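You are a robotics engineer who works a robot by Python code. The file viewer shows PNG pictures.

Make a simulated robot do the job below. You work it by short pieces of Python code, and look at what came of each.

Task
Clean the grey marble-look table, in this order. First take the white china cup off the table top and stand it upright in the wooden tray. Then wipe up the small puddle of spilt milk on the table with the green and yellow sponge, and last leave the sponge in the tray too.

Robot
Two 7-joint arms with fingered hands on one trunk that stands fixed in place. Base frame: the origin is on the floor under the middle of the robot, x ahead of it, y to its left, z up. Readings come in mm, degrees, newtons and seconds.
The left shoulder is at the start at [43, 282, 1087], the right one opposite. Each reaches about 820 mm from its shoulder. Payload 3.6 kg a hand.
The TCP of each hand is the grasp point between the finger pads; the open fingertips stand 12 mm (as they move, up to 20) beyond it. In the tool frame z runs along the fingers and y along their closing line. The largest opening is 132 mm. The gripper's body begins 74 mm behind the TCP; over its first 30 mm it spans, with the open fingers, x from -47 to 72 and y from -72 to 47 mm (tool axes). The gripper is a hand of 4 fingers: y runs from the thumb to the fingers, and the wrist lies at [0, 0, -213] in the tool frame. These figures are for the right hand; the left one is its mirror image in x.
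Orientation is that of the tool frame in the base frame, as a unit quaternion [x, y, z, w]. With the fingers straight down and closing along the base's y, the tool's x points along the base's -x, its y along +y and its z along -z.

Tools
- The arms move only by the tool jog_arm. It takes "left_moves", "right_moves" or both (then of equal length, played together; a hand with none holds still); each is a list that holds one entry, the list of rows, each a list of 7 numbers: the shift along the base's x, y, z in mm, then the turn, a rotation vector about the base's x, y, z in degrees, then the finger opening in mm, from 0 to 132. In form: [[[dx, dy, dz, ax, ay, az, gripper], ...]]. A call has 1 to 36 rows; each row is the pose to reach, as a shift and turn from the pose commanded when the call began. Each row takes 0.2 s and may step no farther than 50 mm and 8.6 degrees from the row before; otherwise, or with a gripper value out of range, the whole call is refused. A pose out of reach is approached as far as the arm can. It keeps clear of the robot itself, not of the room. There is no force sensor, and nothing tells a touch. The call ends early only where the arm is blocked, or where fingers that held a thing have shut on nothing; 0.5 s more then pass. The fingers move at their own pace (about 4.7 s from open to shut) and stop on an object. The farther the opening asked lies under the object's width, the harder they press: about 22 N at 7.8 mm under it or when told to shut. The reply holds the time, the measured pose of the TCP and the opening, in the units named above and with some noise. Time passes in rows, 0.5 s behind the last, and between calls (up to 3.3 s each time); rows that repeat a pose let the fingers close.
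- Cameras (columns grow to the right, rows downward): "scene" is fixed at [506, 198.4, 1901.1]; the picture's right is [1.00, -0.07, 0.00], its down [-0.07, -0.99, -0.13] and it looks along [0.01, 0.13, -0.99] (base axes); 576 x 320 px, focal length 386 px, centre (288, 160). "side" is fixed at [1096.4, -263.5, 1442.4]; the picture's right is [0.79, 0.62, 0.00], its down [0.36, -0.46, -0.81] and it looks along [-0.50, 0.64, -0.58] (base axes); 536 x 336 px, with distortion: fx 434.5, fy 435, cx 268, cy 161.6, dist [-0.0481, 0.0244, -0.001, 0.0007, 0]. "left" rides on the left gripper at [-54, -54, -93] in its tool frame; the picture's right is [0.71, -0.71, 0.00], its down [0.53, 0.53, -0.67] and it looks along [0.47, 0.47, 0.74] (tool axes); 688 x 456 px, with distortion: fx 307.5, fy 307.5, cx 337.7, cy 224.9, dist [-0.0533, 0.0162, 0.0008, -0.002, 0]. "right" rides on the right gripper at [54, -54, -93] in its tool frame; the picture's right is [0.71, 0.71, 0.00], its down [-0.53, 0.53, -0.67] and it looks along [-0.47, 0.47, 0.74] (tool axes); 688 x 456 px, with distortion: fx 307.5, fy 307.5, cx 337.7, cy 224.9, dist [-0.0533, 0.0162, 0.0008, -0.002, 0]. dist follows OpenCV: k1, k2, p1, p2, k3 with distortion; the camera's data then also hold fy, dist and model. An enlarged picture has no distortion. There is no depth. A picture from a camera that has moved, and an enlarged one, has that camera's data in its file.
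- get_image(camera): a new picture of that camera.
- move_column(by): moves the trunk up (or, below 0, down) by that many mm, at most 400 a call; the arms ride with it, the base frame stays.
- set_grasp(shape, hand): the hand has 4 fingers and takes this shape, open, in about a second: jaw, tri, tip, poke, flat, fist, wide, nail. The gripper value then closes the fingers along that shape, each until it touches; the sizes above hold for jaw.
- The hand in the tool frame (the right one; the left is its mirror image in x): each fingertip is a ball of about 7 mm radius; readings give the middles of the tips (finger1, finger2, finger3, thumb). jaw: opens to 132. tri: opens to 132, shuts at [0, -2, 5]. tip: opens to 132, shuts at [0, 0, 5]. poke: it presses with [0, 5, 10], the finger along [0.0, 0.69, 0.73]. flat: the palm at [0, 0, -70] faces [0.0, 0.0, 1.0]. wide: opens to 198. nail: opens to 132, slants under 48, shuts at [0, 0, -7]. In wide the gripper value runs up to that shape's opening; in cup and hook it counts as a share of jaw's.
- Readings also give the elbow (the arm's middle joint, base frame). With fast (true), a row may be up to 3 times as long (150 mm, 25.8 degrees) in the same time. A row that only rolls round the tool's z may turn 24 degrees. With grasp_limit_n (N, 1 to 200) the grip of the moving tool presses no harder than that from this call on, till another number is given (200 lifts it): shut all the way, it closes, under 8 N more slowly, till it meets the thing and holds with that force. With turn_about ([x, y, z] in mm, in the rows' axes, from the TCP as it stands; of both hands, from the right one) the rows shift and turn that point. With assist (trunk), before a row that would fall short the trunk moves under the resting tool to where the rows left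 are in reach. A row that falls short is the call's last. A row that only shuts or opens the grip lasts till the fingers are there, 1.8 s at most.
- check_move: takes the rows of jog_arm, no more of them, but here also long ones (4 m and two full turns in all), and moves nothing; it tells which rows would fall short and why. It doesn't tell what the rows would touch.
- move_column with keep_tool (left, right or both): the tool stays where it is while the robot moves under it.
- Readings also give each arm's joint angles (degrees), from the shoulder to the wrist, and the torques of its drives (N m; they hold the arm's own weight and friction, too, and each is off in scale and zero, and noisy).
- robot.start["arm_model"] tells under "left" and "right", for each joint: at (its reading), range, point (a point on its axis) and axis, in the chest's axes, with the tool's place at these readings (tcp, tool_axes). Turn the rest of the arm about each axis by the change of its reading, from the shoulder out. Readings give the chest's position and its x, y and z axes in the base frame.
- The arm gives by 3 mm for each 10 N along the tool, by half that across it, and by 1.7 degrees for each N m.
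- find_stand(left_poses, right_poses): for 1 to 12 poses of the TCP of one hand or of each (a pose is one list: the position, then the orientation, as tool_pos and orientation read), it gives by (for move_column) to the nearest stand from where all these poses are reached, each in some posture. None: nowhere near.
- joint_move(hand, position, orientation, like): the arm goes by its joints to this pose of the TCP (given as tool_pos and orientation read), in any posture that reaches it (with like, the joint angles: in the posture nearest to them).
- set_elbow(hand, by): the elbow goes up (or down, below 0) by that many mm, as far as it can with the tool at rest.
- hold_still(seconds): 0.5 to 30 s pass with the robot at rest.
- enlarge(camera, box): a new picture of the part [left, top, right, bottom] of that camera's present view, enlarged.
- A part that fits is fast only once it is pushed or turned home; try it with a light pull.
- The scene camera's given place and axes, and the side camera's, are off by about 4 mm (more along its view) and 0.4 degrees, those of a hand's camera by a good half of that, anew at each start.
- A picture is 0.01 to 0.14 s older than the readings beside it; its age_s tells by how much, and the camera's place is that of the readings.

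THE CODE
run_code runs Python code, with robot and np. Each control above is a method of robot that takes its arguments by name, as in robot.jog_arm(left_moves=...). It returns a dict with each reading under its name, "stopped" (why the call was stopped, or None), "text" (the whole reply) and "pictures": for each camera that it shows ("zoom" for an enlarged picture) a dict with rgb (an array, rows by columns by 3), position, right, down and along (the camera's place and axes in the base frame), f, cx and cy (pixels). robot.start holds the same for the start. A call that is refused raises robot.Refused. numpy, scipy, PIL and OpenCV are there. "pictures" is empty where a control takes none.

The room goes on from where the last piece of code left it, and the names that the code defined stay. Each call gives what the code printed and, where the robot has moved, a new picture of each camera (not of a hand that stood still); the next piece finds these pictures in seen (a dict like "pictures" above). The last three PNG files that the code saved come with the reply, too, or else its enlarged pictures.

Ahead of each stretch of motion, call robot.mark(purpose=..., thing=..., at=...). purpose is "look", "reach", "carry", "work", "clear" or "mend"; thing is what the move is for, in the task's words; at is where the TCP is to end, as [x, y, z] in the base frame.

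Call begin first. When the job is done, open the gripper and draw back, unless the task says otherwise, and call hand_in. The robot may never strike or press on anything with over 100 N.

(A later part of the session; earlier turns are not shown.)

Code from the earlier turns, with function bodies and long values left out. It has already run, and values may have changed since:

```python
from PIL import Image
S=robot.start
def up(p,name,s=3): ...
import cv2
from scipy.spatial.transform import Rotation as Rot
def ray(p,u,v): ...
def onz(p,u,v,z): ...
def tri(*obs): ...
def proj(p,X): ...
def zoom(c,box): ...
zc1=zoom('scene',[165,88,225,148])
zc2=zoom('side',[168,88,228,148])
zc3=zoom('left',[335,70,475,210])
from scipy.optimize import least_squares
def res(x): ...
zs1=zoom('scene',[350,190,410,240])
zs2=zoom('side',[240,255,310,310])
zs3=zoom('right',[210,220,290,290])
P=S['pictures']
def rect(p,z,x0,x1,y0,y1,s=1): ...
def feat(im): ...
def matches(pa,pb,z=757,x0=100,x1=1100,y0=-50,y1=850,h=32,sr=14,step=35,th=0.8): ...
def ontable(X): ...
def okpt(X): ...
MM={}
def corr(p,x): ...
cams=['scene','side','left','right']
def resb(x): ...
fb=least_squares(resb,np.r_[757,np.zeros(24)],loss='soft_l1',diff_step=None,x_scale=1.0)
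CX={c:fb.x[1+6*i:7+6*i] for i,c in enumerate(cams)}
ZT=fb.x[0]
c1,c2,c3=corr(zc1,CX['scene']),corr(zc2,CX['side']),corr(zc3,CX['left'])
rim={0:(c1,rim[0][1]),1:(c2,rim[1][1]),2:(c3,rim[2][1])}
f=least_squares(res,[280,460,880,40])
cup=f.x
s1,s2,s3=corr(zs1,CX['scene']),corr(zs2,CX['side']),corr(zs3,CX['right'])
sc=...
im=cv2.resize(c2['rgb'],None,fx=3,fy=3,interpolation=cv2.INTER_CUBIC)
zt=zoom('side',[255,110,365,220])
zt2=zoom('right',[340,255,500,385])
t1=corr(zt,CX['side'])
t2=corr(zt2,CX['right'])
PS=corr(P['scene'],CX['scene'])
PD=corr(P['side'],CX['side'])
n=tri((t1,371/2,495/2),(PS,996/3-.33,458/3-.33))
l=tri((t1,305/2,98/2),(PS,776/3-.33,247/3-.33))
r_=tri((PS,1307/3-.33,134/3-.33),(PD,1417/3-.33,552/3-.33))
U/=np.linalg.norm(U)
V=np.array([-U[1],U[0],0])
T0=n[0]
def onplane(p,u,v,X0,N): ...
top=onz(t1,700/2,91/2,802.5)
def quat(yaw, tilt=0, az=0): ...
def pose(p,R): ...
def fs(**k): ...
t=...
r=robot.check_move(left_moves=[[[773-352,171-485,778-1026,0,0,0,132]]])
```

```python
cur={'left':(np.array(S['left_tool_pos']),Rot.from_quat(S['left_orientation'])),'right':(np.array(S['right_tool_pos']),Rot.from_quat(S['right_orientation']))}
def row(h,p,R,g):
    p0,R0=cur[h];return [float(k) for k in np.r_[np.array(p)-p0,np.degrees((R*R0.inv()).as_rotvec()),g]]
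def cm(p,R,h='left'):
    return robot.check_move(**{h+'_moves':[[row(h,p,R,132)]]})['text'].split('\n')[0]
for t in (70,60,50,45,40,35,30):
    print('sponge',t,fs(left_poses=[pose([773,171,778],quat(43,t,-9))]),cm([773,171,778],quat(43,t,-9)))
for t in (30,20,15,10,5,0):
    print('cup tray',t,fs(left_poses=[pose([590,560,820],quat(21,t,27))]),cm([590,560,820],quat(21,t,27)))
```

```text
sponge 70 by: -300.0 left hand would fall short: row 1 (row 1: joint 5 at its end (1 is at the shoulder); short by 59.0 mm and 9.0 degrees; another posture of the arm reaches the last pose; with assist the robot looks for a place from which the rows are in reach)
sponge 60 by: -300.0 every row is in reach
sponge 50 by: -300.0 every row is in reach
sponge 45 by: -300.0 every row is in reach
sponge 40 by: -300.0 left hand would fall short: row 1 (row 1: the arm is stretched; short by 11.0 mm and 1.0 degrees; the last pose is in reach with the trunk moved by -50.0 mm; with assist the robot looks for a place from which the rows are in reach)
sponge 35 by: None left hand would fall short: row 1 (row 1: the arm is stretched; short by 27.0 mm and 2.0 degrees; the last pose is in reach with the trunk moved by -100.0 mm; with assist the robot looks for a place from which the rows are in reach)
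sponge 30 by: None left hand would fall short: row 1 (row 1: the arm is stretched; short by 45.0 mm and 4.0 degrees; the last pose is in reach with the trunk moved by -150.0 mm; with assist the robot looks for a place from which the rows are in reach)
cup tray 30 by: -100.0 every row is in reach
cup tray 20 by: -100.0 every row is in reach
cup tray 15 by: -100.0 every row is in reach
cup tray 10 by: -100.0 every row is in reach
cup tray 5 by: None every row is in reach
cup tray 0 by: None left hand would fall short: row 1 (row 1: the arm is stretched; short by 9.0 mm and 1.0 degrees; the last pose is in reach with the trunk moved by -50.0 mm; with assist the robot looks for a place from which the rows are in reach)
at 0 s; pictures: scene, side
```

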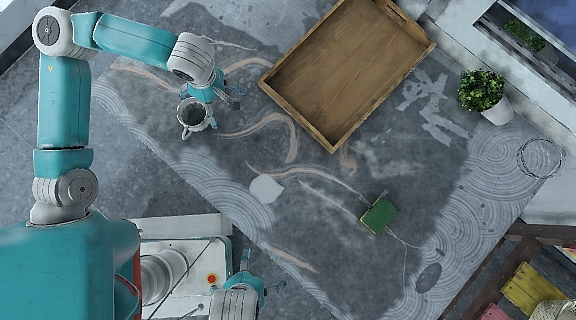

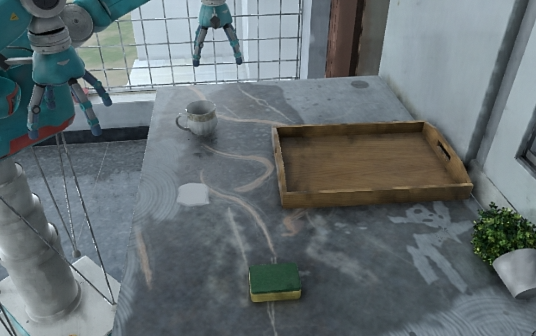

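```python
for t in (28,25,22,20,17,15,12,10,5):
    print('sponge',t,cm([773,171,778],quat(43,t,-9))[45:190])
AM=S['arm_model']
def fk(h,q,cp=None,ca=None):
    m=AM[h];cp=np.array(S['chest position']) if cp is None else np.array(cp);ca=np.array(S['chest axes']) if ca is None else np.array(ca)
    R=np.eye(3);t=np.zeros(3);pts=[]
    for i in range(7):
        p=np.array(m['point'][i]);Ri=Rot.from_rotvec(np.radians(q[i]-m['at'][i])*np.array(m['axis'][i])).as_matrix()
        pts.append(R@p+t);t=R@(p-Ri@p)+t;R=R@Ri
    return cp+ca.T@(R@np.array(m['tcp'])+t),Rot.from_matrix(ca.T@R@np.array(m['tool_axes']).T),[cp+ca.T@p for p in pts]
a=fk('left',S['left_joint angles']);print(a[0],a[1].as_quat(),np.round(a[2]))
zf=zoom('side',[180,0,260,75]);Image.fromarray(zf['rgb']).resize((1072,664),Image.LANCZOS).save('hand.png')
zf2=zoom('side',[10,40,130,145]);Image.fromarray(zf2['rgb']).resize((1072,664),Image.LANCZOS).save('hand2.png')
```

```text
sponge 28  arm is stretched; short by 53.0 mm and 4.0 degrees; the last pose is in reach with the trunk moved by -150.0 mm; with assist the robot looks for
sponge 25  arm is stretched; short by 65.0 mm and 5.0 degrees; the last pose is in reach with the trunk moved by -200.0 mm; with assist the robot looks for
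sponge 22  arm is stretched; short by 76.0 mm and 6.0 degrees; the last pose is in reach with the trunk moved by -300.0 mm; with assist the robot looks for
sponge 20  arm is stretched; short by 85.0 mm and 7.0 degrees; no clear posture reaches the last pose from here; with assist the robot looks for a place fr
sponge 17  arm is stretched; short by 97.0 mm and 8.0 degrees; no clear posture reaches the last pose from here; with assist the robot looks for a place fr
sponge 15  arm is stretched; short by 106.0 mm and 9.0 degrees; no clear posture reaches the last pose from here; with assist the robot looks for a place f
sponge 12  arm is stretched; short by 118.0 mm and 9.0 degrees; no clear posture reaches the last pose from here; with assist the robot looks for a place f
sponge 10  arm is stretched; short by 126.0 mm and 9.0 degrees; no clear posture reaches the last pose from here; with assist the robot looks for a place f
sponge 5  arm is stretched; short by 145.0 mm and 11.0 degrees; no clear posture reaches the last pose from here; with assist the robot looks for a place 
[ 349.36027845  485.48310139 1027.96231976] [-1.45681941e-04  9.99999628e-01  1.99370312e-04  8.26533098e-04] [[  30.  214. 1086.]
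 [  41.  282. 1088.]
 [  46.  372. 1110.]
 [  85.  581. 1169.]
 [ 177.  568. 1198.]
 [ 349.  485. 1241.]
 [ 349.  485. 1186.]]
side [180, 0, 260, 75] (332, 536, 3) 1898.3 479.3 710.0
side [10, 40, 130, 145] (332, 536, 3) 1350.6 891.6 383.3
at 0 s; pictures: scene, side, hand.png, hand2.png
```

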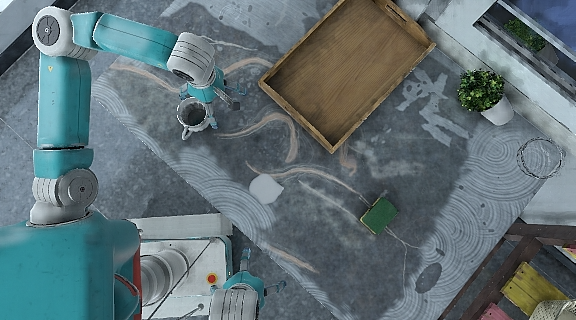

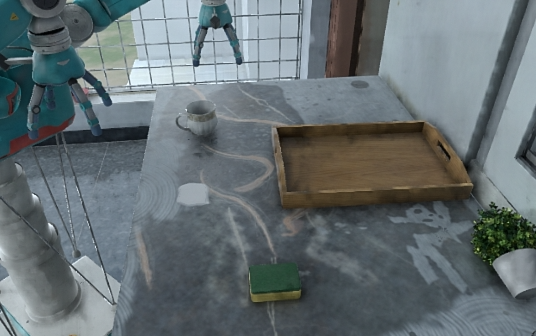

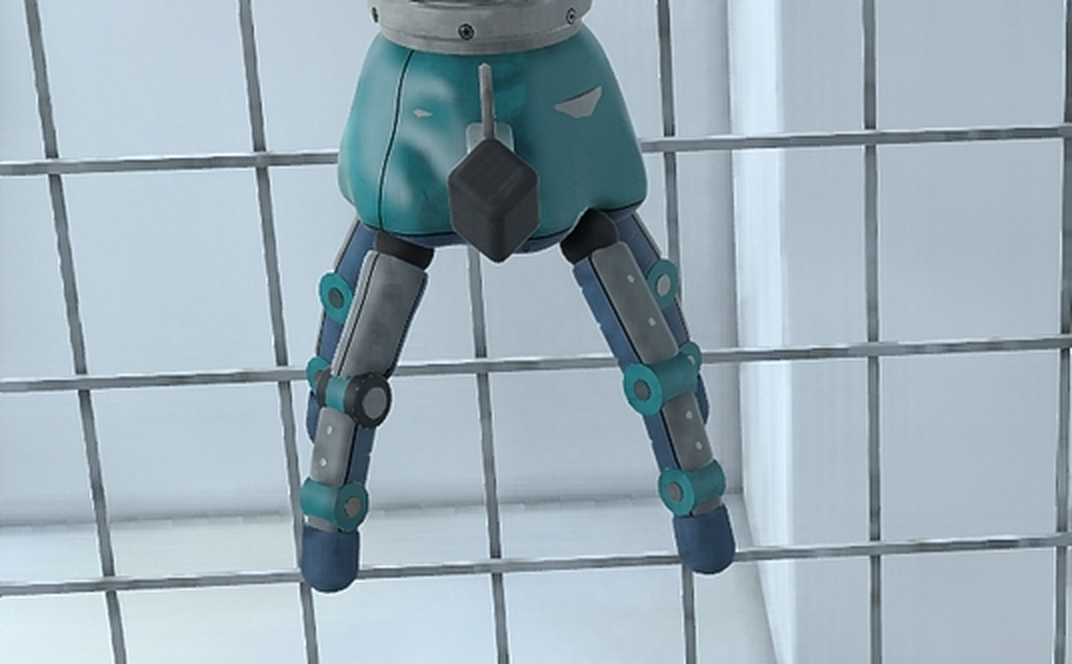

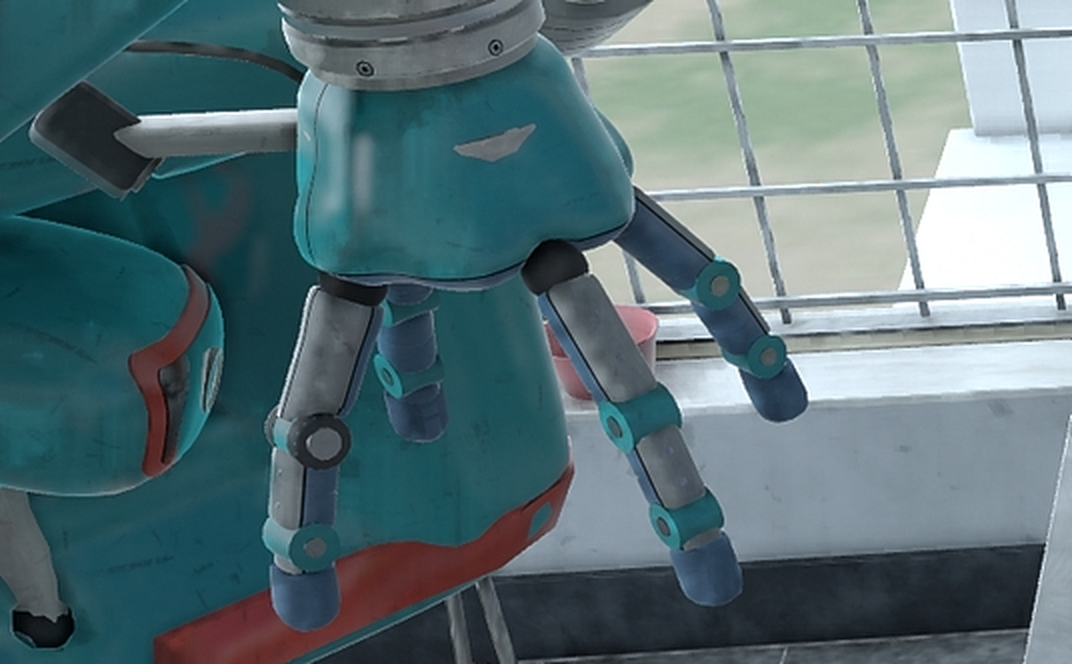

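```python
def upd(r,show=True):
    global last
    last=r
    for h in('left','right'):
        if h+'_tool_pos' in r: cur[h]=(np.array(r[h+'_tool_pos']),Rot.from_quat(r[h+'_orientation']))
    if show: print(r['text'])
robot.mark(purpose='reach',thing='white china cup',at=[255,497,812])
upd(robot.move_column(by=-150))
```

```text
t: 2.4
left_tool_pos: [351.2, 486.0, 877.0]
left_orientation: [0.0, 1.0, 0.001, 0.0]
left_grip_width: 132.1
left_shape: jaw
left_fingertips: [[-72.9, 0.0, 4.6], [-0.1, 72.9, 5.3], [72.7, -0.4, 4.6], [-0.2, -72.9, 6.1]]
left_joint angles: [38.1, 125.1, -24.0, 112.6, -57.2, 84.1, -73.5]
left_joint torques: [3.41, 12.33, 3.2, -1.59, -0.04, -0.12, -0.01]
left_elbow: [69.7, 543.2, 1107.4]
right_tool_pos: [415.2, 50.1, 913.5]
right_orientation: [-0.001, 1.0, 0.0, -0.001]
right_grip_width: 131.8
right_shape: jaw
right_fingertips: [[72.0, -0.2, 4.4], [-0.4, 71.9, 5.2], [-71.8, -0.1, 4.7], [-0.2, -72.9, 5.3]]
right_joint angles: [108.5, 15.3, -48.0, 79.8, 93.0, -115.4, -0.8]
right_joint torques: [14.03, 3.51, 4.83, -0.25, 0.03, 0.05, 0.07]
right_elbow: [385.3, -207.9, 1001.8]
trunk travel left (down, up): [-212.0, 464.0]
chest position: [38.0, 0.4, 933.8]
chest axes: [[0.9843, 0.0003, -0.1767], [-0.0003, 1.0, -0.0001], [0.1767, 0.0002, 0.9843]]
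at 2 s; pictures: scene, right, left, side
```

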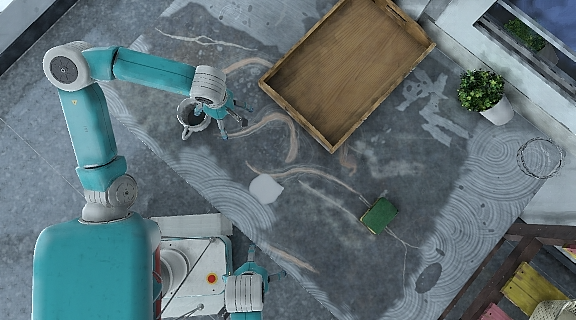

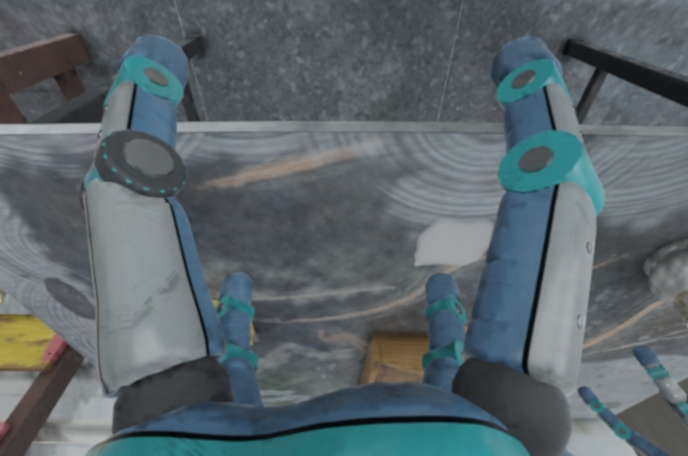

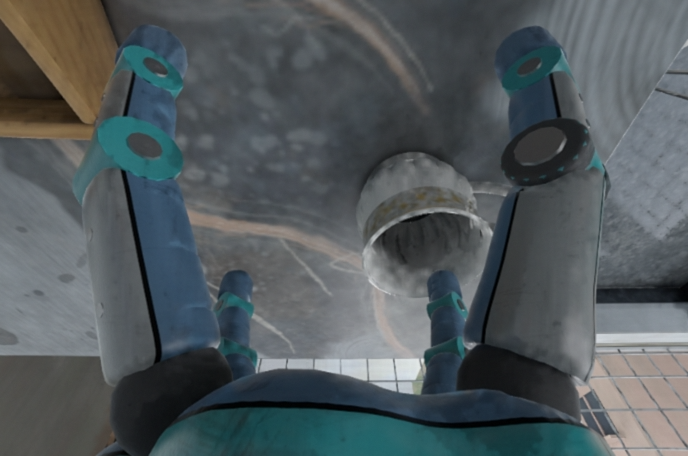

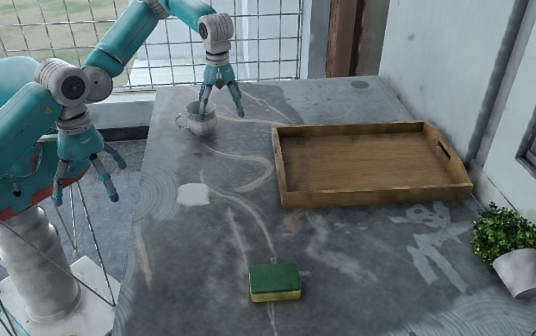

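```python
PP={(c,0):P[c] for c in cams};PP['left',1]=seen['left'];PP['right',1]=seen['right']
M2={((a,0),(b,0)):m for (a,b),m in MM.items()}
for a,b in[(('left',0),('left',1)),(('right',0),('right',1)),(('scene',0),('left',1)),(('side',0),('left',1)),(('scene',0),('right',1)),(('side',0),('right',1))]:
    m=[q for q in matches(PP[a],PP[b]) if okpt(q[2])];M2[a,b]=m;print(a,b,len(m))
def onzv(p,uv,z):
    K=np.array([[p['f'],0,p['cx']],[0,p.get('fy',p['f']),p['cy']],[0,0,1.]]);d=p.get('dist',None)
    xy=cv2.undistortPoints(np.array(uv,float).reshape(-1,1,2),K,None if d is None else np.array(d,float))[:,0]
    r=xy[:,:1]*np.array(p['right'])+xy[:,1:]*np.array(p['down'])+np.array(p['along'])
    return p['position']+r*((z-p['position'][2])/r[:,2:])
def resb2(x):
    C={k:corr(p,x[1+6*cams.index(k[0]):7+6*cams.index(k[0])]) for k,p in PP.items()};o=[]
    for (a,b),m in M2.items():
        if m: o+=list((onzv(C[a],[q[0] for q in m],x[0])-onzv(C[b],[q[1] for q in m],x[0]))[:,:2].ravel()/2)
    for i,c in enumerate(cams):
        k=1 if i<2 else .55
        o+=list(x[1+6*i:4+6*i]/(2.5*k))+list(x[4+6*i:7+6*i]/(.25*k))
    return np.array(o)
fb2=least_squares(resb2,fb.x,loss='soft_l1')
print(fb2.x[0],fb2.x[1:].reshape(4,6).round(2),np.abs(fb2.fun).mean(), np.sqrt(np.linalg.inv(fb2.jac.T@fb2.jac)[0,0]))
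T0=np.array([650,363,0.])
def tuv(u,v,z): return T0+u*U+v*V+[0,0,z]
for u,v,z,t in[(100,205,825,0),(100,205,900,0),(120,205,825,5),(120,205,900,5),(135,205,825,8),(135,205,900,8),(150,205,825,10),(80,85,790,0),(80,85,865,0),(95,90,790,0),(95,90,865,0),(110,90,790,0)]:
    print(u,v,z,t,tuv(u,v,z).round(),cm(tuv(u,v,z),quat(21,t,30))[:110])
for x in(640,655,670,685): print(x,cm([x,190,780],quat(43))[:110])
for t in(25,28,30,33): print(t,cm([773,171,795],quat(43,t,-9))[:110])
```

```text
('left', 0) ('left', 1) 17
('right', 0) ('right', 1) 51
('scene', 0) ('left', 1) 0
('side', 0) ('left', 1) 7
('scene', 0) ('right', 1) 59
('side', 0) ('right', 1) 59
753.2741763385717 [[ 4.35 -7.81  2.18  0.63 -0.01  0.09]
 [-2.46 -0.06 -2.03  0.06 -0.26 -0.13]
 [-0.52  1.59  0.78  0.07 -0.12 -0.02]
 [ 0.37 -0.31 -0.81 -0.01  0.07  0.06]] 0.26303996872327856 1.195378273524136
100 205 825 0 [586. 582. 825.] every row is in reach
100 205 900 0 [586. 582. 900.] left hand would fall short: row 1 (row 1: the arm is stretched; short by 9.0 mm and 1.0 degrees; no clear post
120 205 825 5 [601. 595. 825.] every row is in reach
120 205 900 5 [601. 595. 900.] left hand would fall short: row 1 (row 1: the arm is stretched; short by 10.0 mm and 1.0 degrees; no clear pos
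135 205 825 8 [612. 606. 825.] every row is in reach
135 205 900 8 [612. 606. 900.] left hand would fall short: row 1 (row 1: the arm is stretched; short by 14.0 mm and 1.0 degrees; no clear pos
150 205 825 10 [623. 616. 825.] left hand would fall short: row 1 (row 1: the arm is stretched; short by 7.0 mm and 1.0 degrees; no clear post
80 85 790 0 [652. 480. 790.] left hand would fall short: row 1 (row 1: the arm is stretched; short by 7.0 mm and 0.0 degrees; the last pose
80 85 865 0 [652. 480. 865.] left hand would fall short: row 1 (row 1: the arm is stretched; short by 18.0 mm and 1.0 degrees; no clear pos
95 90 790 0 [660. 493. 790.] left hand would fall short: row 1 (row 1: the arm is stretched; short by 20.0 mm and 1.0 degrees; no clear pos
95 90 865 0 [660. 493. 865.] left hand would fall short: row 1 (row 1: the arm is stretched; short by 31.0 mm and 2.0 degrees; no clear pos
110 90 790 0 [671. 504. 790.] left hand would fall short: row 1 (row 1: the arm is stretched; short by 36.0 mm and 2.0 degrees; no clear pos
640 every row is in reach
655 every row is in reach
670 every row is in reach
685 left hand would fall short: row 1 (row 1: the arm is stretched; short by 11.0 mm and 1.0 degrees; the last pos
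25 left hand would fall short: row 1 (row 1: the arm is stretched; short by 10.0 mm and 1.0 degrees; the last pos
28 every row is in reach
30 every row is in reach
33 every row is in reach
at 2 s; pictures: scene, side
```

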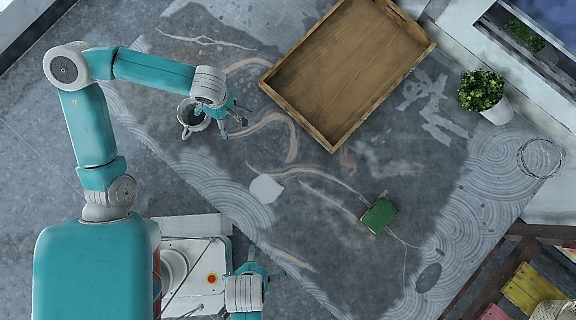

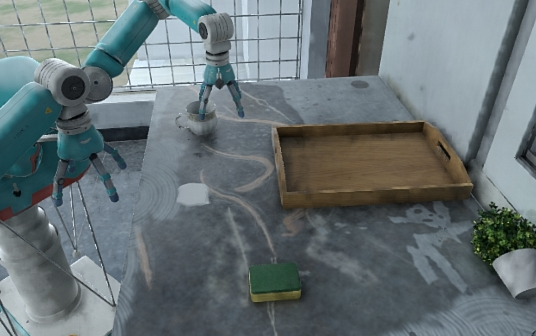

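```python
CX={c:fb2.x[1+6*i:7+6*i] for i,c in enumerate(cams)};ZT=fb2.x[0]
c1,c2,c3=corr(zc1,CX['scene']),corr(zc2,CX['side']),corr(zc3,CX['left'])
rim={0:(c1,rim[0][1]),1:(c2,rim[1][1]),2:(c3,rim[2][1])}
cup=least_squares(res,[280,460,880,40]).x;print(cup)
from scipy.spatial.transform import Slerp
from scipy.ndimage import gaussian_filter1d
cmd=[np.array([351.5,485.5,876.7]),quat(0),132.]
def path(wps,step=30,rnd=10,ease=True,dang=6):
    # wps: (pos,R,grip); polyline with rounded corners, eased timing
    W=[tuple(cmd)]+[(np.array(p,float),R,g) for p,R,g in wps]
    L=[max(np.linalg.norm(b[0]-a[0]),np.degrees((b[1]*a[1].inv()).magnitude())*step/dang,1e-3) for a,b in zip(W,W[1:])]
    s=np.r_[0,np.cumsum(L)];N=max(int(s[-1]*2),20);ss=np.linspace(0,s[-1],N)
    D=np.array([np.r_[w[0]-cmd[0],np.degrees((w[1]*cmd[1].inv()).as_rotvec()),w[2]] for w in W])
    X=np.stack([np.interp(ss,s,D[:,k]) for k in range(7)],1)
    if rnd>0:
        E=np.vstack([2*X[0]-X[:0:-1],X,2*X[-1]-X[-2::-1]]);X=gaussian_filter1d(E,rnd*N/s[-1],axis=0,mode='nearest')[N-1:2*N-1];X[-1]=D[-1]
    n=int(np.ceil(s[-1]/step))+(2 if ease else 0)
    w=np.array([min(i+1,n-i,3) for i in range(n)],float) if ease else np.ones(n)
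    tt=np.cumsum(w)/w.sum()*s[-1]
    return [[round(float(np.interp(t,ss,X[:,k])),2) for k in range(7)] for t in tt]
def go(rows,show=True,**k):
    r=robot.jog_arm(left_moves=[rows],**k);e=rows[-1]
    cmd[0]=cmd[0]+e[:3];cmd[1]=Rot.from_rotvec(np.radians(e[3:6]))*cmd[1];cmd[2]=e[6]
    upd(r,False)
    if show:
        print('cmd',cmd[0].round(1),'stopped',r['stopped'],'ang err',np.degrees((cur['left'][1]*cmd[1].inv()).as_rotvec()).round(1))
        print('\n'.join(l for l in r['text'].split('\n') if not l.startswith('right_')))
    return r
def chk(rows): 
    t=robot.check_move(left_moves=[rows])['text'];print(len(rows),t);return t.startswith('every row')
Rc=quat(21,10,30);zc=Rc.apply([0,0,1])
G=np.array([cup[0],cup[1],807])-5*zc
rows=path([(G+[0,0,877-G[2]],Rc,120),(G,Rc,112)],step=22,rnd=10)
print(np.array(rows))
chk(path([(G+[0,0,65],Rc,120),(G,Rc,112),(G+[0,0,95],Rc,80),(tuv(115,213,G[2]+90),Rc,80),(tuv(115,213,G[2]+12),Rc,80)],step=40))
if chk(rows):
    robot.mark(purpose='reach',thing='white china cup',at=G.round().tolist()); go(rows)
```

```text
[254.31691672 500.07775523 831.11364744  43.60921484]
[[-6.7600e+00  9.8000e-01  2.0000e-02  2.3000e-01 -6.5000e-01  1.4500e+00
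   1.3117e+02]
 [-2.0290e+01  2.9300e+00  6.0000e-02  7.0000e-01 -1.9600e+00  4.3400e+00
   1.2951e+02]
 [-4.0590e+01  5.8600e+00  1.2000e-01  1.3900e+00 -3.9300e+00  8.6800e+00
   1.2703e+02]
 [-6.0880e+01  8.7900e+00  1.9000e-01  2.0900e+00 -5.8900e+00  1.3020e+01
   1.2454e+02]
 [-8.0980e+01  1.1700e+01  6.0000e-02  2.7800e+00 -7.8400e+00  1.7320e+01
   1.2205e+02]
 [-9.5490e+01  1.3790e+01 -5.7400e+00  3.2700e+00 -9.2400e+00  2.0420e+01
   1.1956e+02]
 [-9.7910e+01  1.4140e+01 -2.3800e+01  3.3600e+00 -9.4800e+00  2.0940e+01
   1.1704e+02]
 [-9.7940e+01  1.4140e+01 -4.4270e+01  3.3600e+00 -9.4800e+00  2.0950e+01
   1.1452e+02]
 [-9.7940e+01  1.4140e+01 -5.7940e+01  3.3600e+00 -9.4800e+00  2.0950e+01
   1.1284e+02]
 [-9.7940e+01  1.4140e+01 -6.4780e+01  3.3600e+00 -9.4800e+00  2.0950e+01
   1.1200e+02]]
21 every row is in reach
left fingertips at the last pose, as now bent (base frame): [[659.0, 624.0, 831.0], [566.0, 667.0, 821.0], [525.0, 573.0, 806.0], [618.0, 531.0, 817.0]]
10 every row is in reach
left fingertips at the last pose, as now bent (base frame): [[321.0, 526.0, 819.0], [227.0, 568.0, 809.0], [187.0, 475.0, 794.0], [280.0, 432.0, 805.0]]
cmd [253.6 499.6 811.9] stopped None ang err [-0.2  0.1 -0.2]
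t: 5.5
left_tool_pos: [253.5, 499.2, 811.7]
left_orientation: [-0.18, 0.98, 0.027, 0.081]
left_grip_width: 111.9
left_shape: jaw
left_fingertips: [[-61.9, -0.1, 5.2], [-0.1, 62.8, 4.8], [61.7, -0.5, 5.5], [0.5, -62.8, 4.5]]
left_joint angles: [71.8, 145.3, -70.7, 139.9, -71.6, 63.6, -54.8]
left_joint torques: [0.34, 5.59, 3.08, -1.72, -0.01, -0.04, -0.04]
left_elbow: [-54.1, 508.5, 1105.3]
left joints allow a turn about the tool's z of: [120.0, -220.0]
trunk travel left (down, up): [-212.0, 464.0]
chest position: [37.1, 1.2, 934.6]
chest axes: [[0.9844, 0.0002, -0.1761], [-0.0002, 1.0, -0.0001], [0.1761, 0.0001, 0.9844]]
at 5 s; pictures: scene, left, side
```

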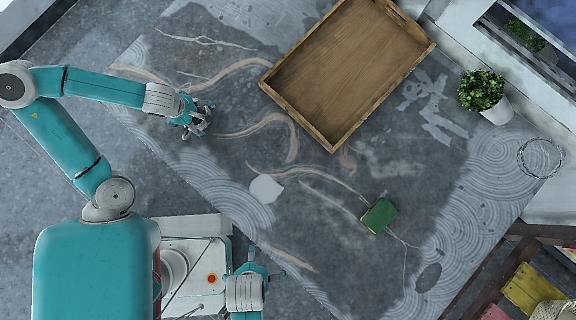

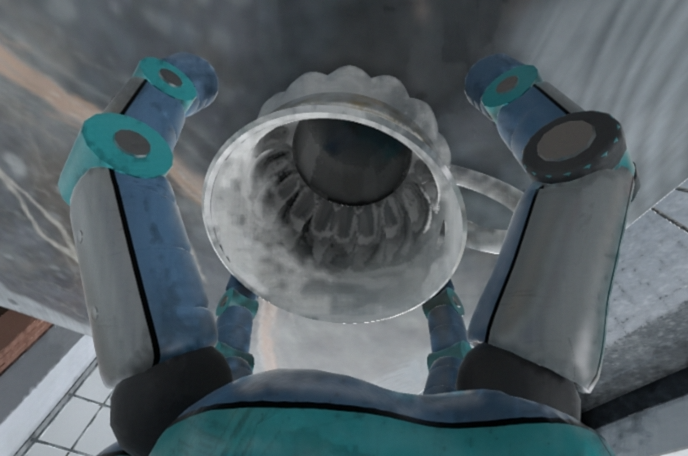

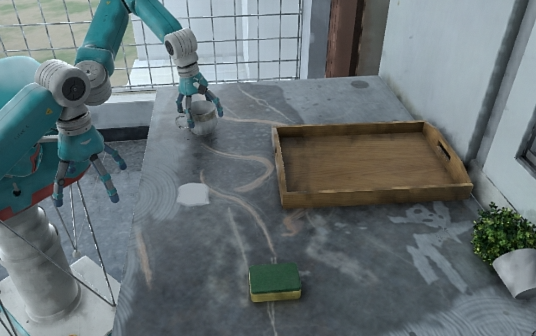

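```python
def fitrim(p,pts):
    def rs(x):
        X=onzv(p,pts,x[2]);return np.hypot(X[:,0]-x[0],X[:,1]-x[1])-43.5
    return least_squares(rs,[255,498,830]).x
print(fitrim(corr(seen['left'],CX['left']),[(203,205),(215,160),(260,118),(330,104),(400,125),(450,180),(466,230),(445,285),(400,313),(345,323),(280,308),(225,265)]))
go([[0,0,0,0,0,0,66]],grasp_limit_n=15)
z=zoom('side',[168,85,238,148])
```

```text
[254.88743442 499.7153667  835.22019569]
cmd [253.6 499.6 811.9] stopped None ang err [-0.1  0.1 -0.2]
t: 7.2
left_tool_pos: [253.5, 499.0, 812.7]
left_orientation: [-0.18, 0.98, 0.028, 0.081]
left_grip_width: 75.5
left_shape: jaw
left_fingertips: [[-44.5, 0.1, 5.1], [0.2, 44.7, 4.4], [46.0, 0.1, 4.9], [0.0, -43.6, 4.9]]
left_joint angles: [71.8, 145.3, -70.8, 139.9, -71.5, 63.7, -54.9]
left_joint torques: [-0.23, 4.14, 3.01, -1.73, -0.18, -0.33, 0.03]
left_elbow: [-54.1, 508.5, 1105.3]
left joints allow a turn about the tool's z of: [120.0, -220.0]
trunk travel left (down, up): [-212.0, 464.0]
chest position: [37.1, 1.2, 934.6]
chest axes: [[0.9844, 0.0001, -0.176], [-0.0001, 1.0, -0.0001], [0.176, 0.0001, 0.9844]]
side [168, 85, 238, 148] (332, 536, 3) 2280.0 610.2 402.9
at 7 s; pictures: scene, left, side, 115_zoom.png
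```

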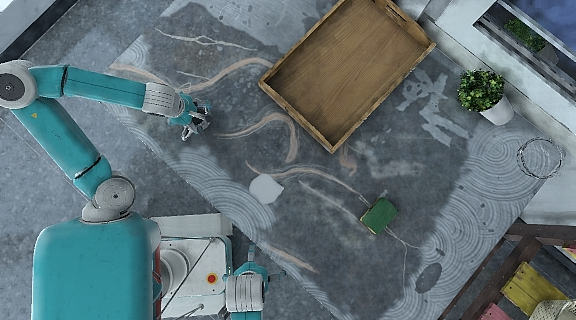

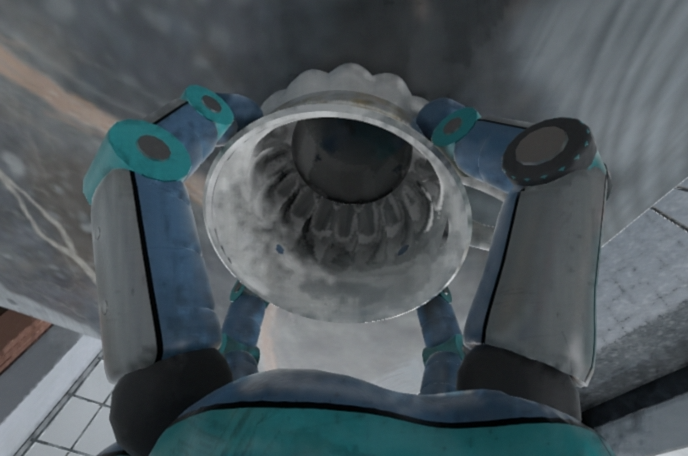

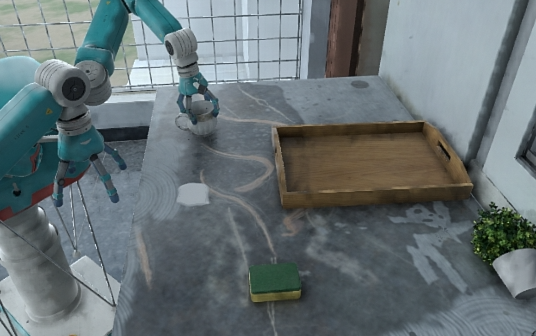

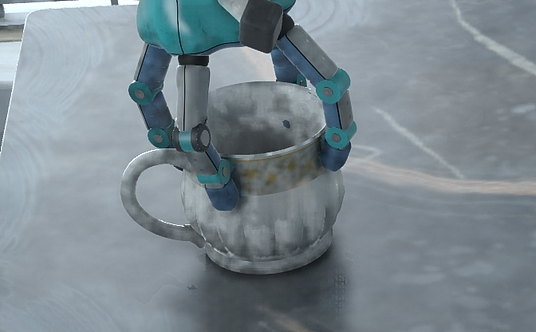

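```python
Gc=cmd[0].copy();Pc=tuv(115,213,Gc[2]);grip_pic=seen['left']
rows=path([(Gc+[0,0,35],Rc,66),(Gc+[70,22,92],Rc,66),(Pc+[0,0,90],Rc,66),(Pc+[0,0,22],Rc,66)],step=28,rnd=14)
if chk(rows):
    robot.mark(purpose='carry',thing='white china cup',at=(Pc+[0,0,11]).round().tolist()); go(rows)
    za=zoom('side',[265,105,365,185]);zb=zoom('scene',[270,20,400,130])
```

```text
19 every row is in reach
left fingertips at the last pose, as now bent (base frame): [[633.0, 614.0, 836.0], [576.0, 641.0, 830.0], [550.0, 582.0, 821.0], [608.0, 558.0, 827.0]]
cmd [591.9 598.  833.9] stopped None ang err [-0.1  0.1 -0.2]
t: 12.2
left_tool_pos: [592.2, 597.5, 833.2]
left_orientation: [-0.18, 0.98, 0.028, 0.081]
left_grip_width: 75.5
left_shape: jaw
left_fingertips: [[-44.5, 0.1, 5.1], [0.2, 44.7, 4.4], [46.0, 0.1, 4.9], [0.0, -43.6, 4.9]]
left_joint angles: [83.1, 72.0, -49.7, 45.5, -102.3, 95.3, -78.2]
left_joint torques: [11.42, 10.27, 3.13, 1.05, -0.08, -0.18, -0.01]
left_elbow: [289.4, 511.0, 975.7]
left joints allow a turn about the tool's z of: [90.0, -250.0]
trunk travel left (down, up): [-212.0, 464.0]
chest position: [37.6, 1.3, 934.8]
chest axes: [[0.9843, -0.0001, -0.1764], [0.0001, 1.0, -0.0002], [0.1764, 0.0002, 0.9843]]
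side [265, 105, 365, 185] (332, 536, 3) 1799.8 72.8 234.6
scene [270, 20, 400, 130] (320, 576, 3) 1121.5 151.3 407.3
at 12 s; pictures: scene, left, side, 119_zoom.png, 120_zoom.png
```

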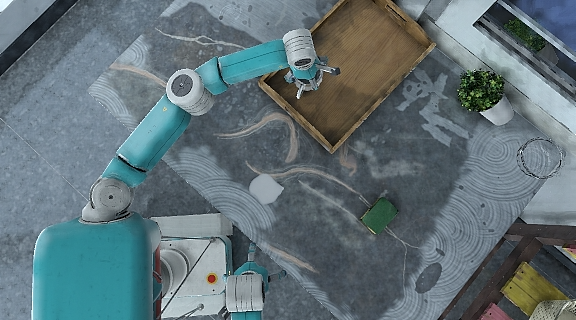

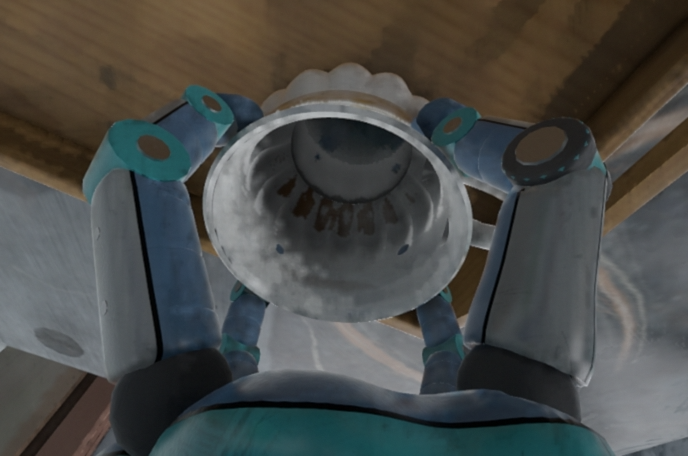

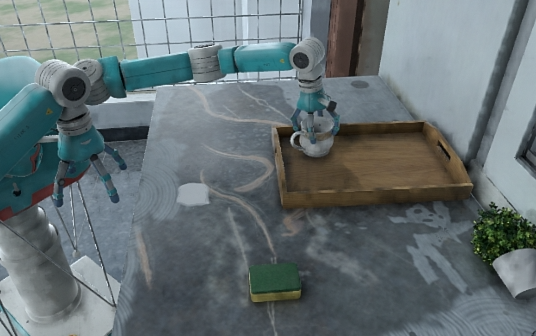

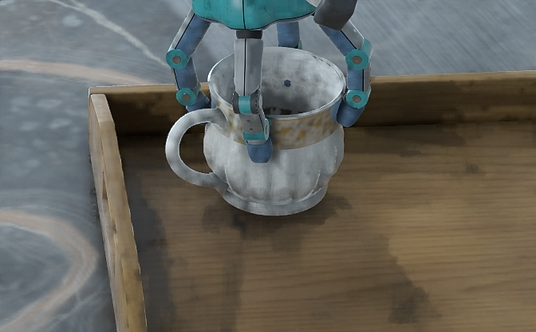

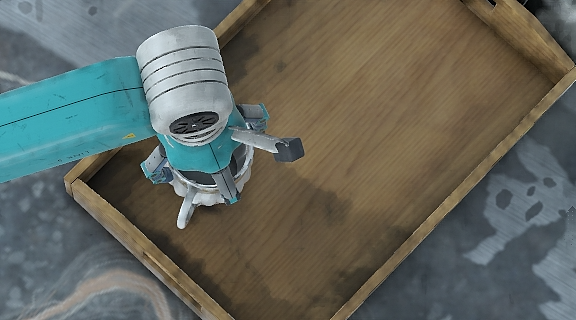

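```python
zA=corr(zoom('side',[345,135,415,185]),CX['side']);zB=corr(zoom('scene',[330,30,390,85]),CX['scene'])
def rect2(p,z,us,vs):
    Uu,Vv=np.meshgrid(us,vs);W=T0+Uu.reshape(-1,1)*U+Vv.reshape(-1,1)*V+[0,0,z]
    uv=proj(p,W).astype(np.float32)
    g=cv2.remap(cv2.cvtColor(p['rgb'],cv2.COLOR_RGB2GRAY).astype(np.float32),uv[:,0].reshape(Uu.shape),uv[:,1].reshape(Uu.shape),cv2.INTER_CUBIC,borderMode=cv2.BORDER_REPLICATE)
    return cv2.GaussianBlur(g,(0,0),sigmaX=4,sigmaY=1)-cv2.GaussianBlur(g,(0,0),sigmaX=4,sigmaY=5)
us=np.arange(230,330);vs=np.arange(90,220)
print([(z,round(float(np.corrcoef(rect2(zA,z,us,vs).ravel(),rect2(zB,z,us,vs).ravel())[0,1]),2)) for z in range(754,774)])
```

```text
side [345, 135, 415, 185] (332, 536, 3) 2873.6 -475.2 176.1
scene [330, 30, 390, 85] (320, 576, 3) 2243.0 -130.9 756.4
[(754, -0.08), (755, -0.21), (756, -0.18), (757, -0.05), (758, -0.04), (759, -0.15), (760, -0.1), (761, 0.34), (762, 0.88), (763, 0.91), (764, 0.38), (765, -0.14), (766, -0.23), (767, -0.11), (768, -0.06), (769, -0.14), (770, -0.2), (771, -0.13), (772, -0.01), (773, 0.01)]
at 12 s; pictures: 122_zoom.png, 123_zoom.png
```

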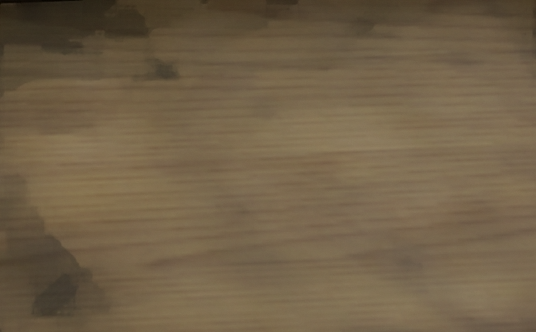

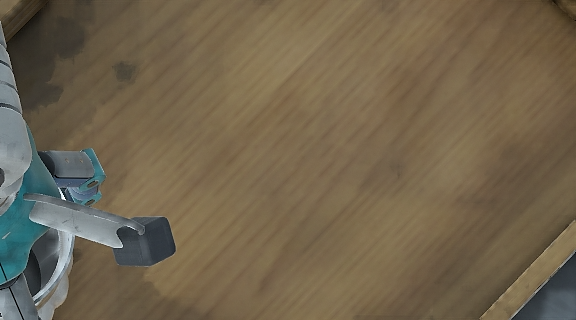

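```python
ZF=762.5
r=go([[0,0,-5,0,0,0,66],[0,0,-9,0,0,0,66],[0,0,-11.3,0,0,0,66],[0,0,-12.3,0,0,0,66]])
```

```text
cmd [591.9 598.  821.6] stopped None ang err [-0.1  0.1 -0.2]
t: 13.5
left_tool_pos: [591.3, 597.2, 820.6]
left_orientation: [-0.18, 0.98, 0.028, 0.081]
left_grip_width: 75.5
left_shape: jaw
left_fingertips: [[-44.5, 0.1, 5.1], [0.2, 44.7, 4.4], [46.0, 0.1, 4.9], [0.0, -43.6, 4.9]]
left_joint angles: [81.1, 72.4, -49.4, 47.2, -101.7, 94.0, -77.3]
left_joint torques: [11.06, 8.89, 2.96, 0.55, -0.11, 0.06, -0.04]
left_elbow: [284.0, 514.4, 971.5]
left joints allow a turn about the tool's z of: [90.0, -250.0]
trunk travel left (down, up): [-212.0, 464.0]
chest position: [37.5, 1.2, 934.8]
chest axes: [[0.9843, -0.0001, -0.1763], [0.0001, 1.0, -0.0001], [0.1763, 0.0001, 0.9843]]
at 14 s; pictures: scene, left, side
```

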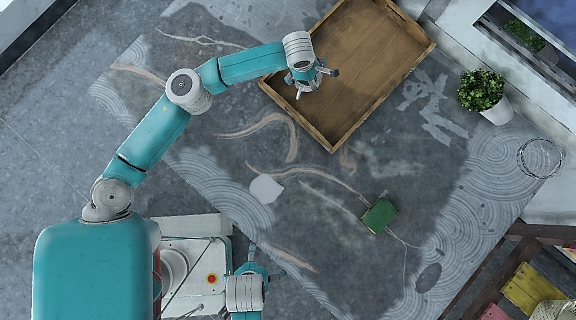

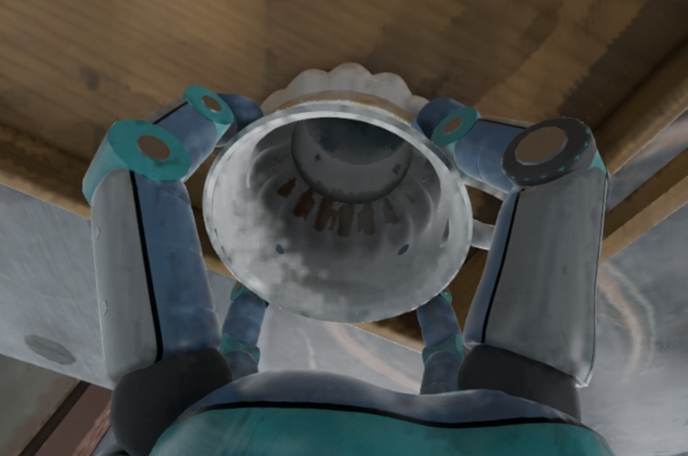

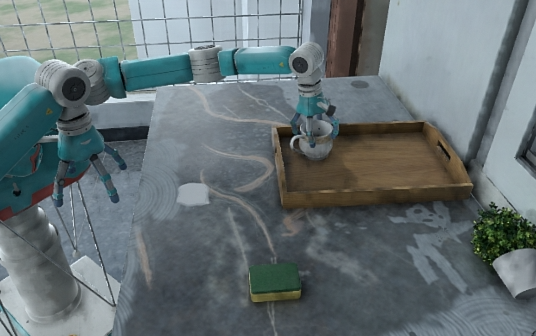

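```python
s1,s2,s3=corr(zs1,CX['scene']),corr(zs2,CX['side']),corr(zs3,CX['right'])
sc=np.array([q[0] for q in[tri((s1,170,195),(s2,112,64),(s3,418,141)),tri((s1,305,39),(s2,399,43),(s3,462,366)),tri((s1,412,133),(s2,424,202)),tri((s1,273,290),(s2,123,224),(s3,177,138))]]);SC=sc.mean(0);print(sc,SC)
def dragpose(C,t):
    R=quat(36,t,-9);return np.array(C)-R.apply([14.5,14.5,5]),R
ph,Rh=dragpose(SC+[0,0,7+14],36);print(ph,Rh.apply([[29,0,5],[0,29,5]])+ph)
p0=cmd[0].copy();cmd[2]=108
up_=p0+[-3,-2,62]
rows=path([(up_,Rc,108),(up_+[25,-70,12],Rc,96),(ph+[-12,30,40],Rh,44),(ph,Rh,44)],step=36,rnd=12)
if chk(rows):
    robot.mark(purpose='clear',thing='white china cup',at=up_.round().tolist())
    go([[0,0,0,0,0,0,108]]+path([(up_,Rc,108)],step=30,rnd=0))
    rows=path([(up_+[25,-70,12],Rc,96),(ph+[-12,30,40],Rh,44),(ph,Rh,44)],step=36,rnd=14)
    if last['stopped'] is None and chk(rows):
        robot.mark(purpose='reach',thing='green and yellow sponge',at=ph.round().tolist());go(rows)
        za=zoom('side',[265,105,365,185]);zb=zoom('side',[230,240,320,315])
```

```text
[[718.3 163.4 784.1]
 [786.4 228.6 784. ]
 [829.9 181.2 784.2]
 [761.2 117.8 784.2]] [773.95  172.75  784.125]
[787.43278975 170.61453589 821.22326617] [[770.74213974 152.49636742 805.125     ]
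 [777.15786026 193.00363258 805.125     ]]
18 every row is in reach
left fingertips at the last pose, as now bent (base frame): [[820.0, 198.0, 836.0], [769.0, 206.0, 798.0], [759.0, 142.0, 798.0], [810.0, 136.0, 835.0]]
cmd [588.9 596.  883.6] stopped None ang err [-0.1  0.  -0.2]
t: 16.5
left_tool_pos: [587.3, 595.2, 884.2]
left_orientation: [-0.18, 0.98, 0.028, 0.082]
left_grip_width: 105.4
left_shape: jaw
left_fingertips: [[-60.8, 0.3, 4.7], [-0.5, 60.1, 5.0], [60.5, -0.2, 5.4], [0.4, -60.1, 5.6]]
left_joint angles: [90.3, 71.8, -50.7, 42.1, -104.0, 100.6, -80.1]
left_joint torques: [10.31, 6.6, 2.46, 1.31, -0.05, -0.15, 0.02]
left_elbow: [290.5, 500.9, 998.6]
left joints allow a turn about the tool's z of: [90.0, -250.0]
trunk travel left (down, up): [-212.0, 464.0]
chest position: [37.5, 1.2, 934.8]
chest axes: [[0.9843, -0.0001, -0.1763], [0.0001, 1.0, -0.0001], [0.1763, 0.0001, 0.9843]]
16 every row is in reach
left fingertips at the last pose, as now bent (base frame): [[831.0, 207.0, 842.0], [762.0, 218.0, 792.0], [749.0, 134.0, 792.0], [818.0, 122.0, 842.0]]
cmd [787.4 170.6 821.2] stopped None ang err [-0.   0.3 -0. ]
t: 20.0
left_tool_pos: [785.5, 171.2, 822.9]
left_orientation: [-0.294, 0.905, -0.14, 0.273]
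left_grip_width: 42.6
left_shape: jaw
left_fingertips: [[-27.8, 0.1, 4.1], [0.2, 28.0, 5.5], [28.3, 0.3, 5.3], [-0.6, -28.5, 6.0]]
left_joint angles: [96.8, 26.9, -54.0, 34.6, -116.7, 65.6, -26.9]
left_joint torques: [15.17, 6.17, 2.27, 1.4, -0.15, -0.59, -0.03]
left_elbow: [393.1, 285.9, 956.9]
left joints allow a turn about the tool's z of: [140.0, -210.0]
trunk travel left (down, up): [-212.0, 464.0]
chest position: [37.6, 1.1, 934.8]
chest axes: [[0.9843, -0.0001, -0.1764], [0.0, 1.0, -0.0001], [0.1764, 0.0, 0.9843]]
side [265, 105, 365, 185] (332, 536, 3) 1799.8 72.8 234.6
side [230, 240, 320, 315] (332, 536, 3) 1900.4 237.3 -343.2
at 20 s; pictures: scene, left, side, 130_zoom.png, 131_zoom.png
```

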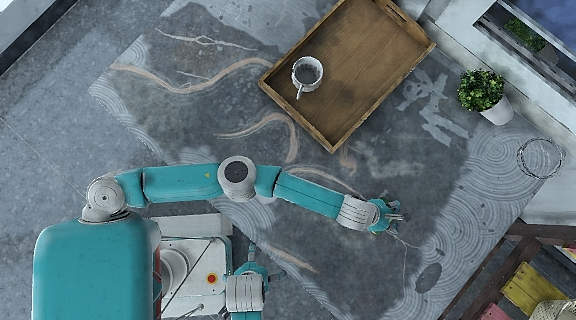

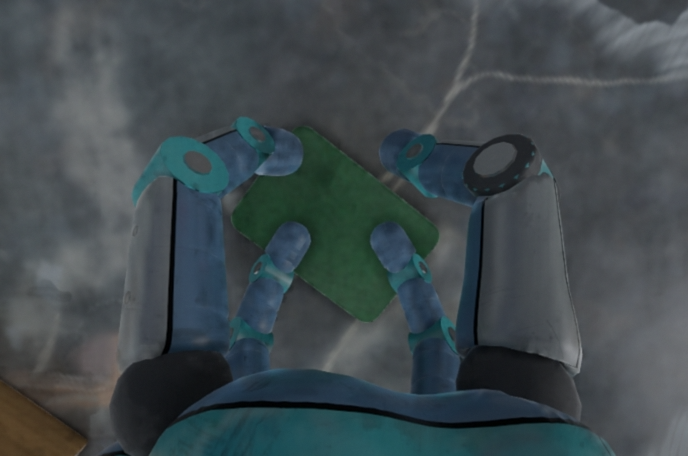

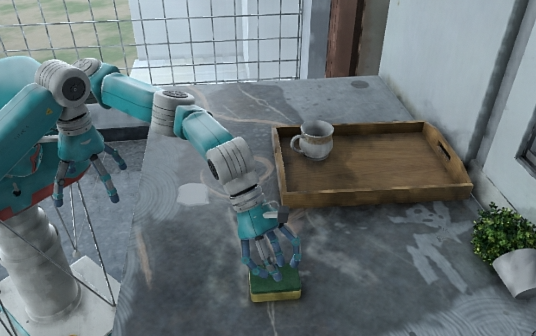

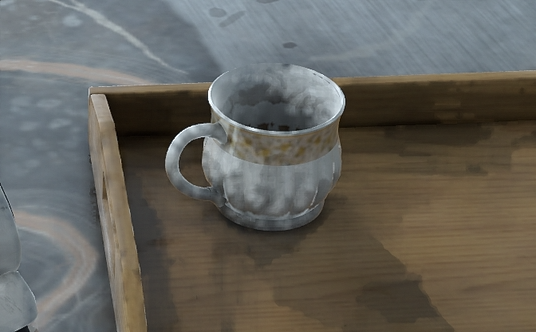

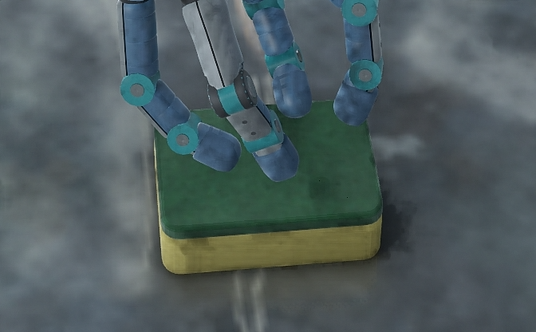

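```python
hov=seen['left'];zh=zoom('left',[215,115,455,330]);hovr=last
Image.fromarray(zh['rgb']).resize((1376,904),Image.LANCZOS).save('z.png')
PP['left',2]=hov
for a in[('scene',0),('side',0),('right',0)]:
    m=[q for q in matches(PP[a],hov) if okpt(q[2])];M2[a,('left',2)]=m;print(a,len(m))
fb3=least_squares(resb2,fb2.x,loss='soft_l1')
print(fb3.x[0],fb3.x[1:].reshape(4,6).round(2),np.abs(fb3.fun).mean(), np.sqrt(np.linalg.inv(fb3.jac.T@fb3.jac)[0,0]))
print(cur['left'][0]+cur['left'][1].apply(last['left_fingertips']))
```

```text
left [215, 115, 455, 330] (452, 688, 3) 637.2 348.9 231.4
('scene', 0) 5
('side', 0) 4
('right', 0) 4
753.593509523043 [[ 3.17 -6.78  2.87  0.59 -0.06  0.32]
 [-0.45  2.59 -1.05  0.04 -0.27  0.11]
 [-2.58  0.89  0.21  0.13 -0.09  0.03]
 [ 0.9  -0.64 -0.52 -0.01  0.05  0.28]] 0.2733529853799095 1.039765444170219
[[806.66550086 187.82329975 830.98377875]
 [775.77135426 192.62675497 806.75882212]
 [769.23402795 153.71402935 806.81494533]
 [802.35965846 148.55434428 830.07887134]]
at 20 s; pictures: z.png
```

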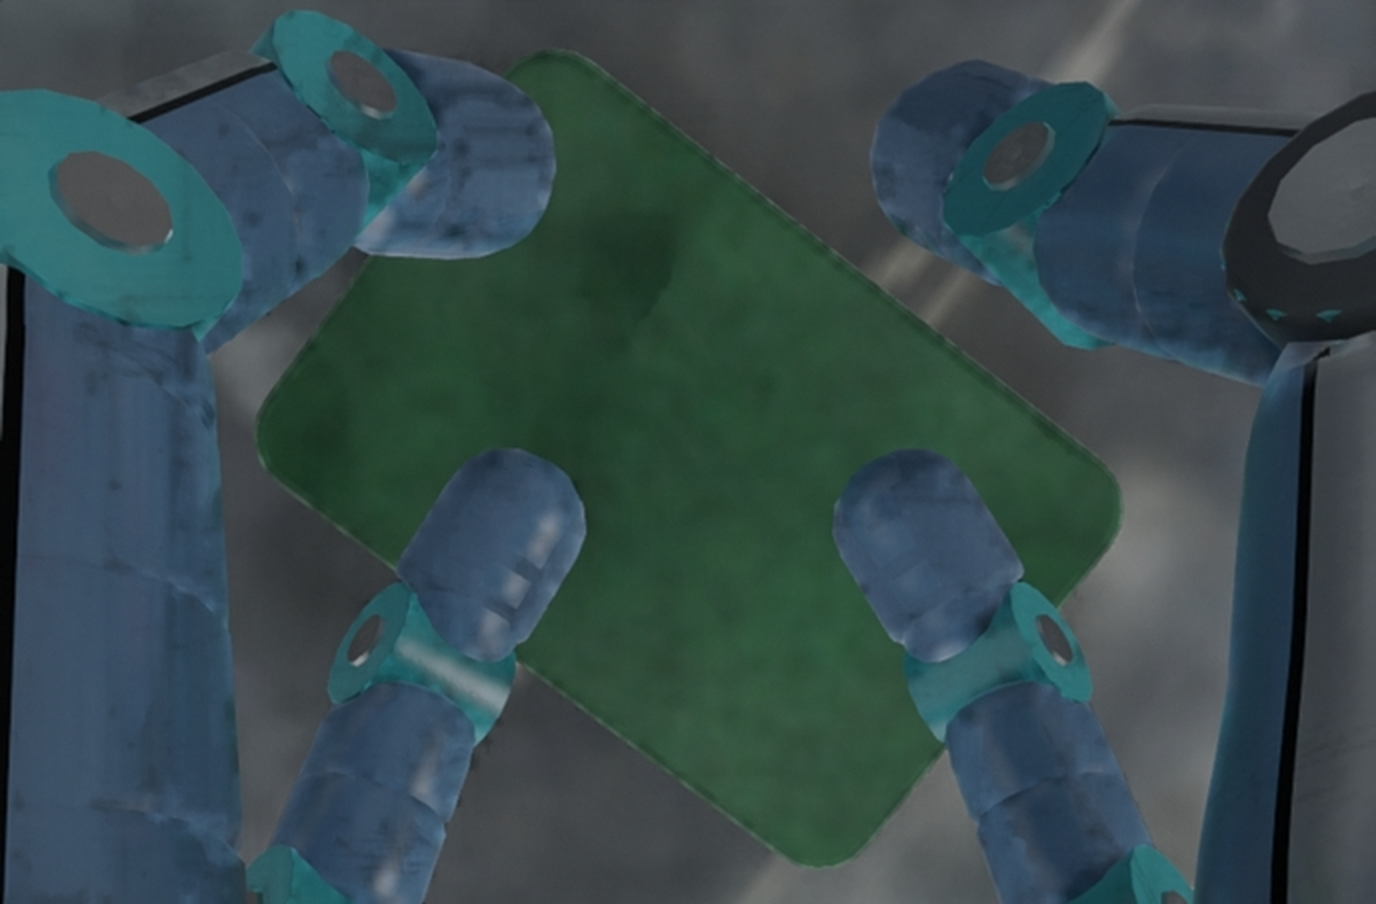

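```python
def fitrect(p,edges,z):
    # edges: 4 lists of px: long side A, long side B, end A, end B
    E=[onzv(p,e,z)[:,:2] for e in edges]
    d=sum((e[-1]-e[0])*np.sign((e[-1]-e[0])@(E[0][-1]-E[0][0])) for e in E[:2]);d/=np.linalg.norm(d);n=np.array([-d[1],d[0]])
    a,b=[(e@n).mean() for e in E[:2]];c,e_=[(e@d).mean() for e in E[2:]]
    return (n*(a+b)/2+d*(c+e_)/2).round(1),round(np.degrees(np.arctan2(d[1],d[0]))%180,1),round(abs(c-e_),1),round(abs(a-b),1)
ed=[np.array(e)/2 for e in[[(610,75),(1090,450)],[(285,485),(780,850)],[(500,80),(280,385)],[(1100,555),(870,843)]]]
print(fitrect(zh,ed,782))
robot.mark(purpose='reach',thing='green and yellow sponge',at=[787,171,804])
r=go([[0,0,-7,0,0,0,44],[0,0,-13,0,0,0,44],[0,0,-16,0,0,0,44],[0,0,-17,0,0,0,44]])
print(cur['left'][0]+cur['left'][1].apply(last['left_fingertips']))
zb=zoom('side',[230,240,320,315])
```

```text
(array([774.8, 171.8]), np.float64(43.5), np.float64(95.7), np.float64(65.3))
cmd [787.4 170.6 804.2] stopped None ang err [-0.   0.3 -0. ]
t: 20.8
left_tool_pos: [787.7, 170.4, 804.5]
left_orientation: [-0.294, 0.905, -0.14, 0.273]
left_grip_width: 42.7
left_shape: jaw
left_fingertips: [[-29.2, -0.3, 5.4], [0.2, 28.0, 5.5], [28.3, 0.3, 5.3], [-0.6, -28.5, 6.0]]
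left_joint angles: [95.3, 26.6, -54.5, 34.8, -117.0, 64.0, -26.6]
left_joint torques: [14.22, 5.87, 2.2, 1.77, -0.19, -0.62, 0.04]
left_elbow: [392.5, 291.9, 948.1]
left joints allow a turn about the tool's z of: [150.0, -210.0]
trunk travel left (down, up): [-212.0, 464.0]
chest position: [37.6, 1.1, 934.8]
chest axes: [[0.9843, 0.0, -0.1764], [0.0, 1.0, 0.0], [0.1764, 0.0, 0.9843]]
[[810.74666113 187.43973649 812.27102252]
 [777.97135426 191.82675497 788.35882212]
 [771.43402795 152.91402935 788.41494533]
 [804.55965846 147.75434428 811.67887134]]
side [230, 240, 320, 315] (332, 536, 3) 1900.4 237.3 -343.2
at 21 s; pictures: scene, left, side, 135_zoom.png
```

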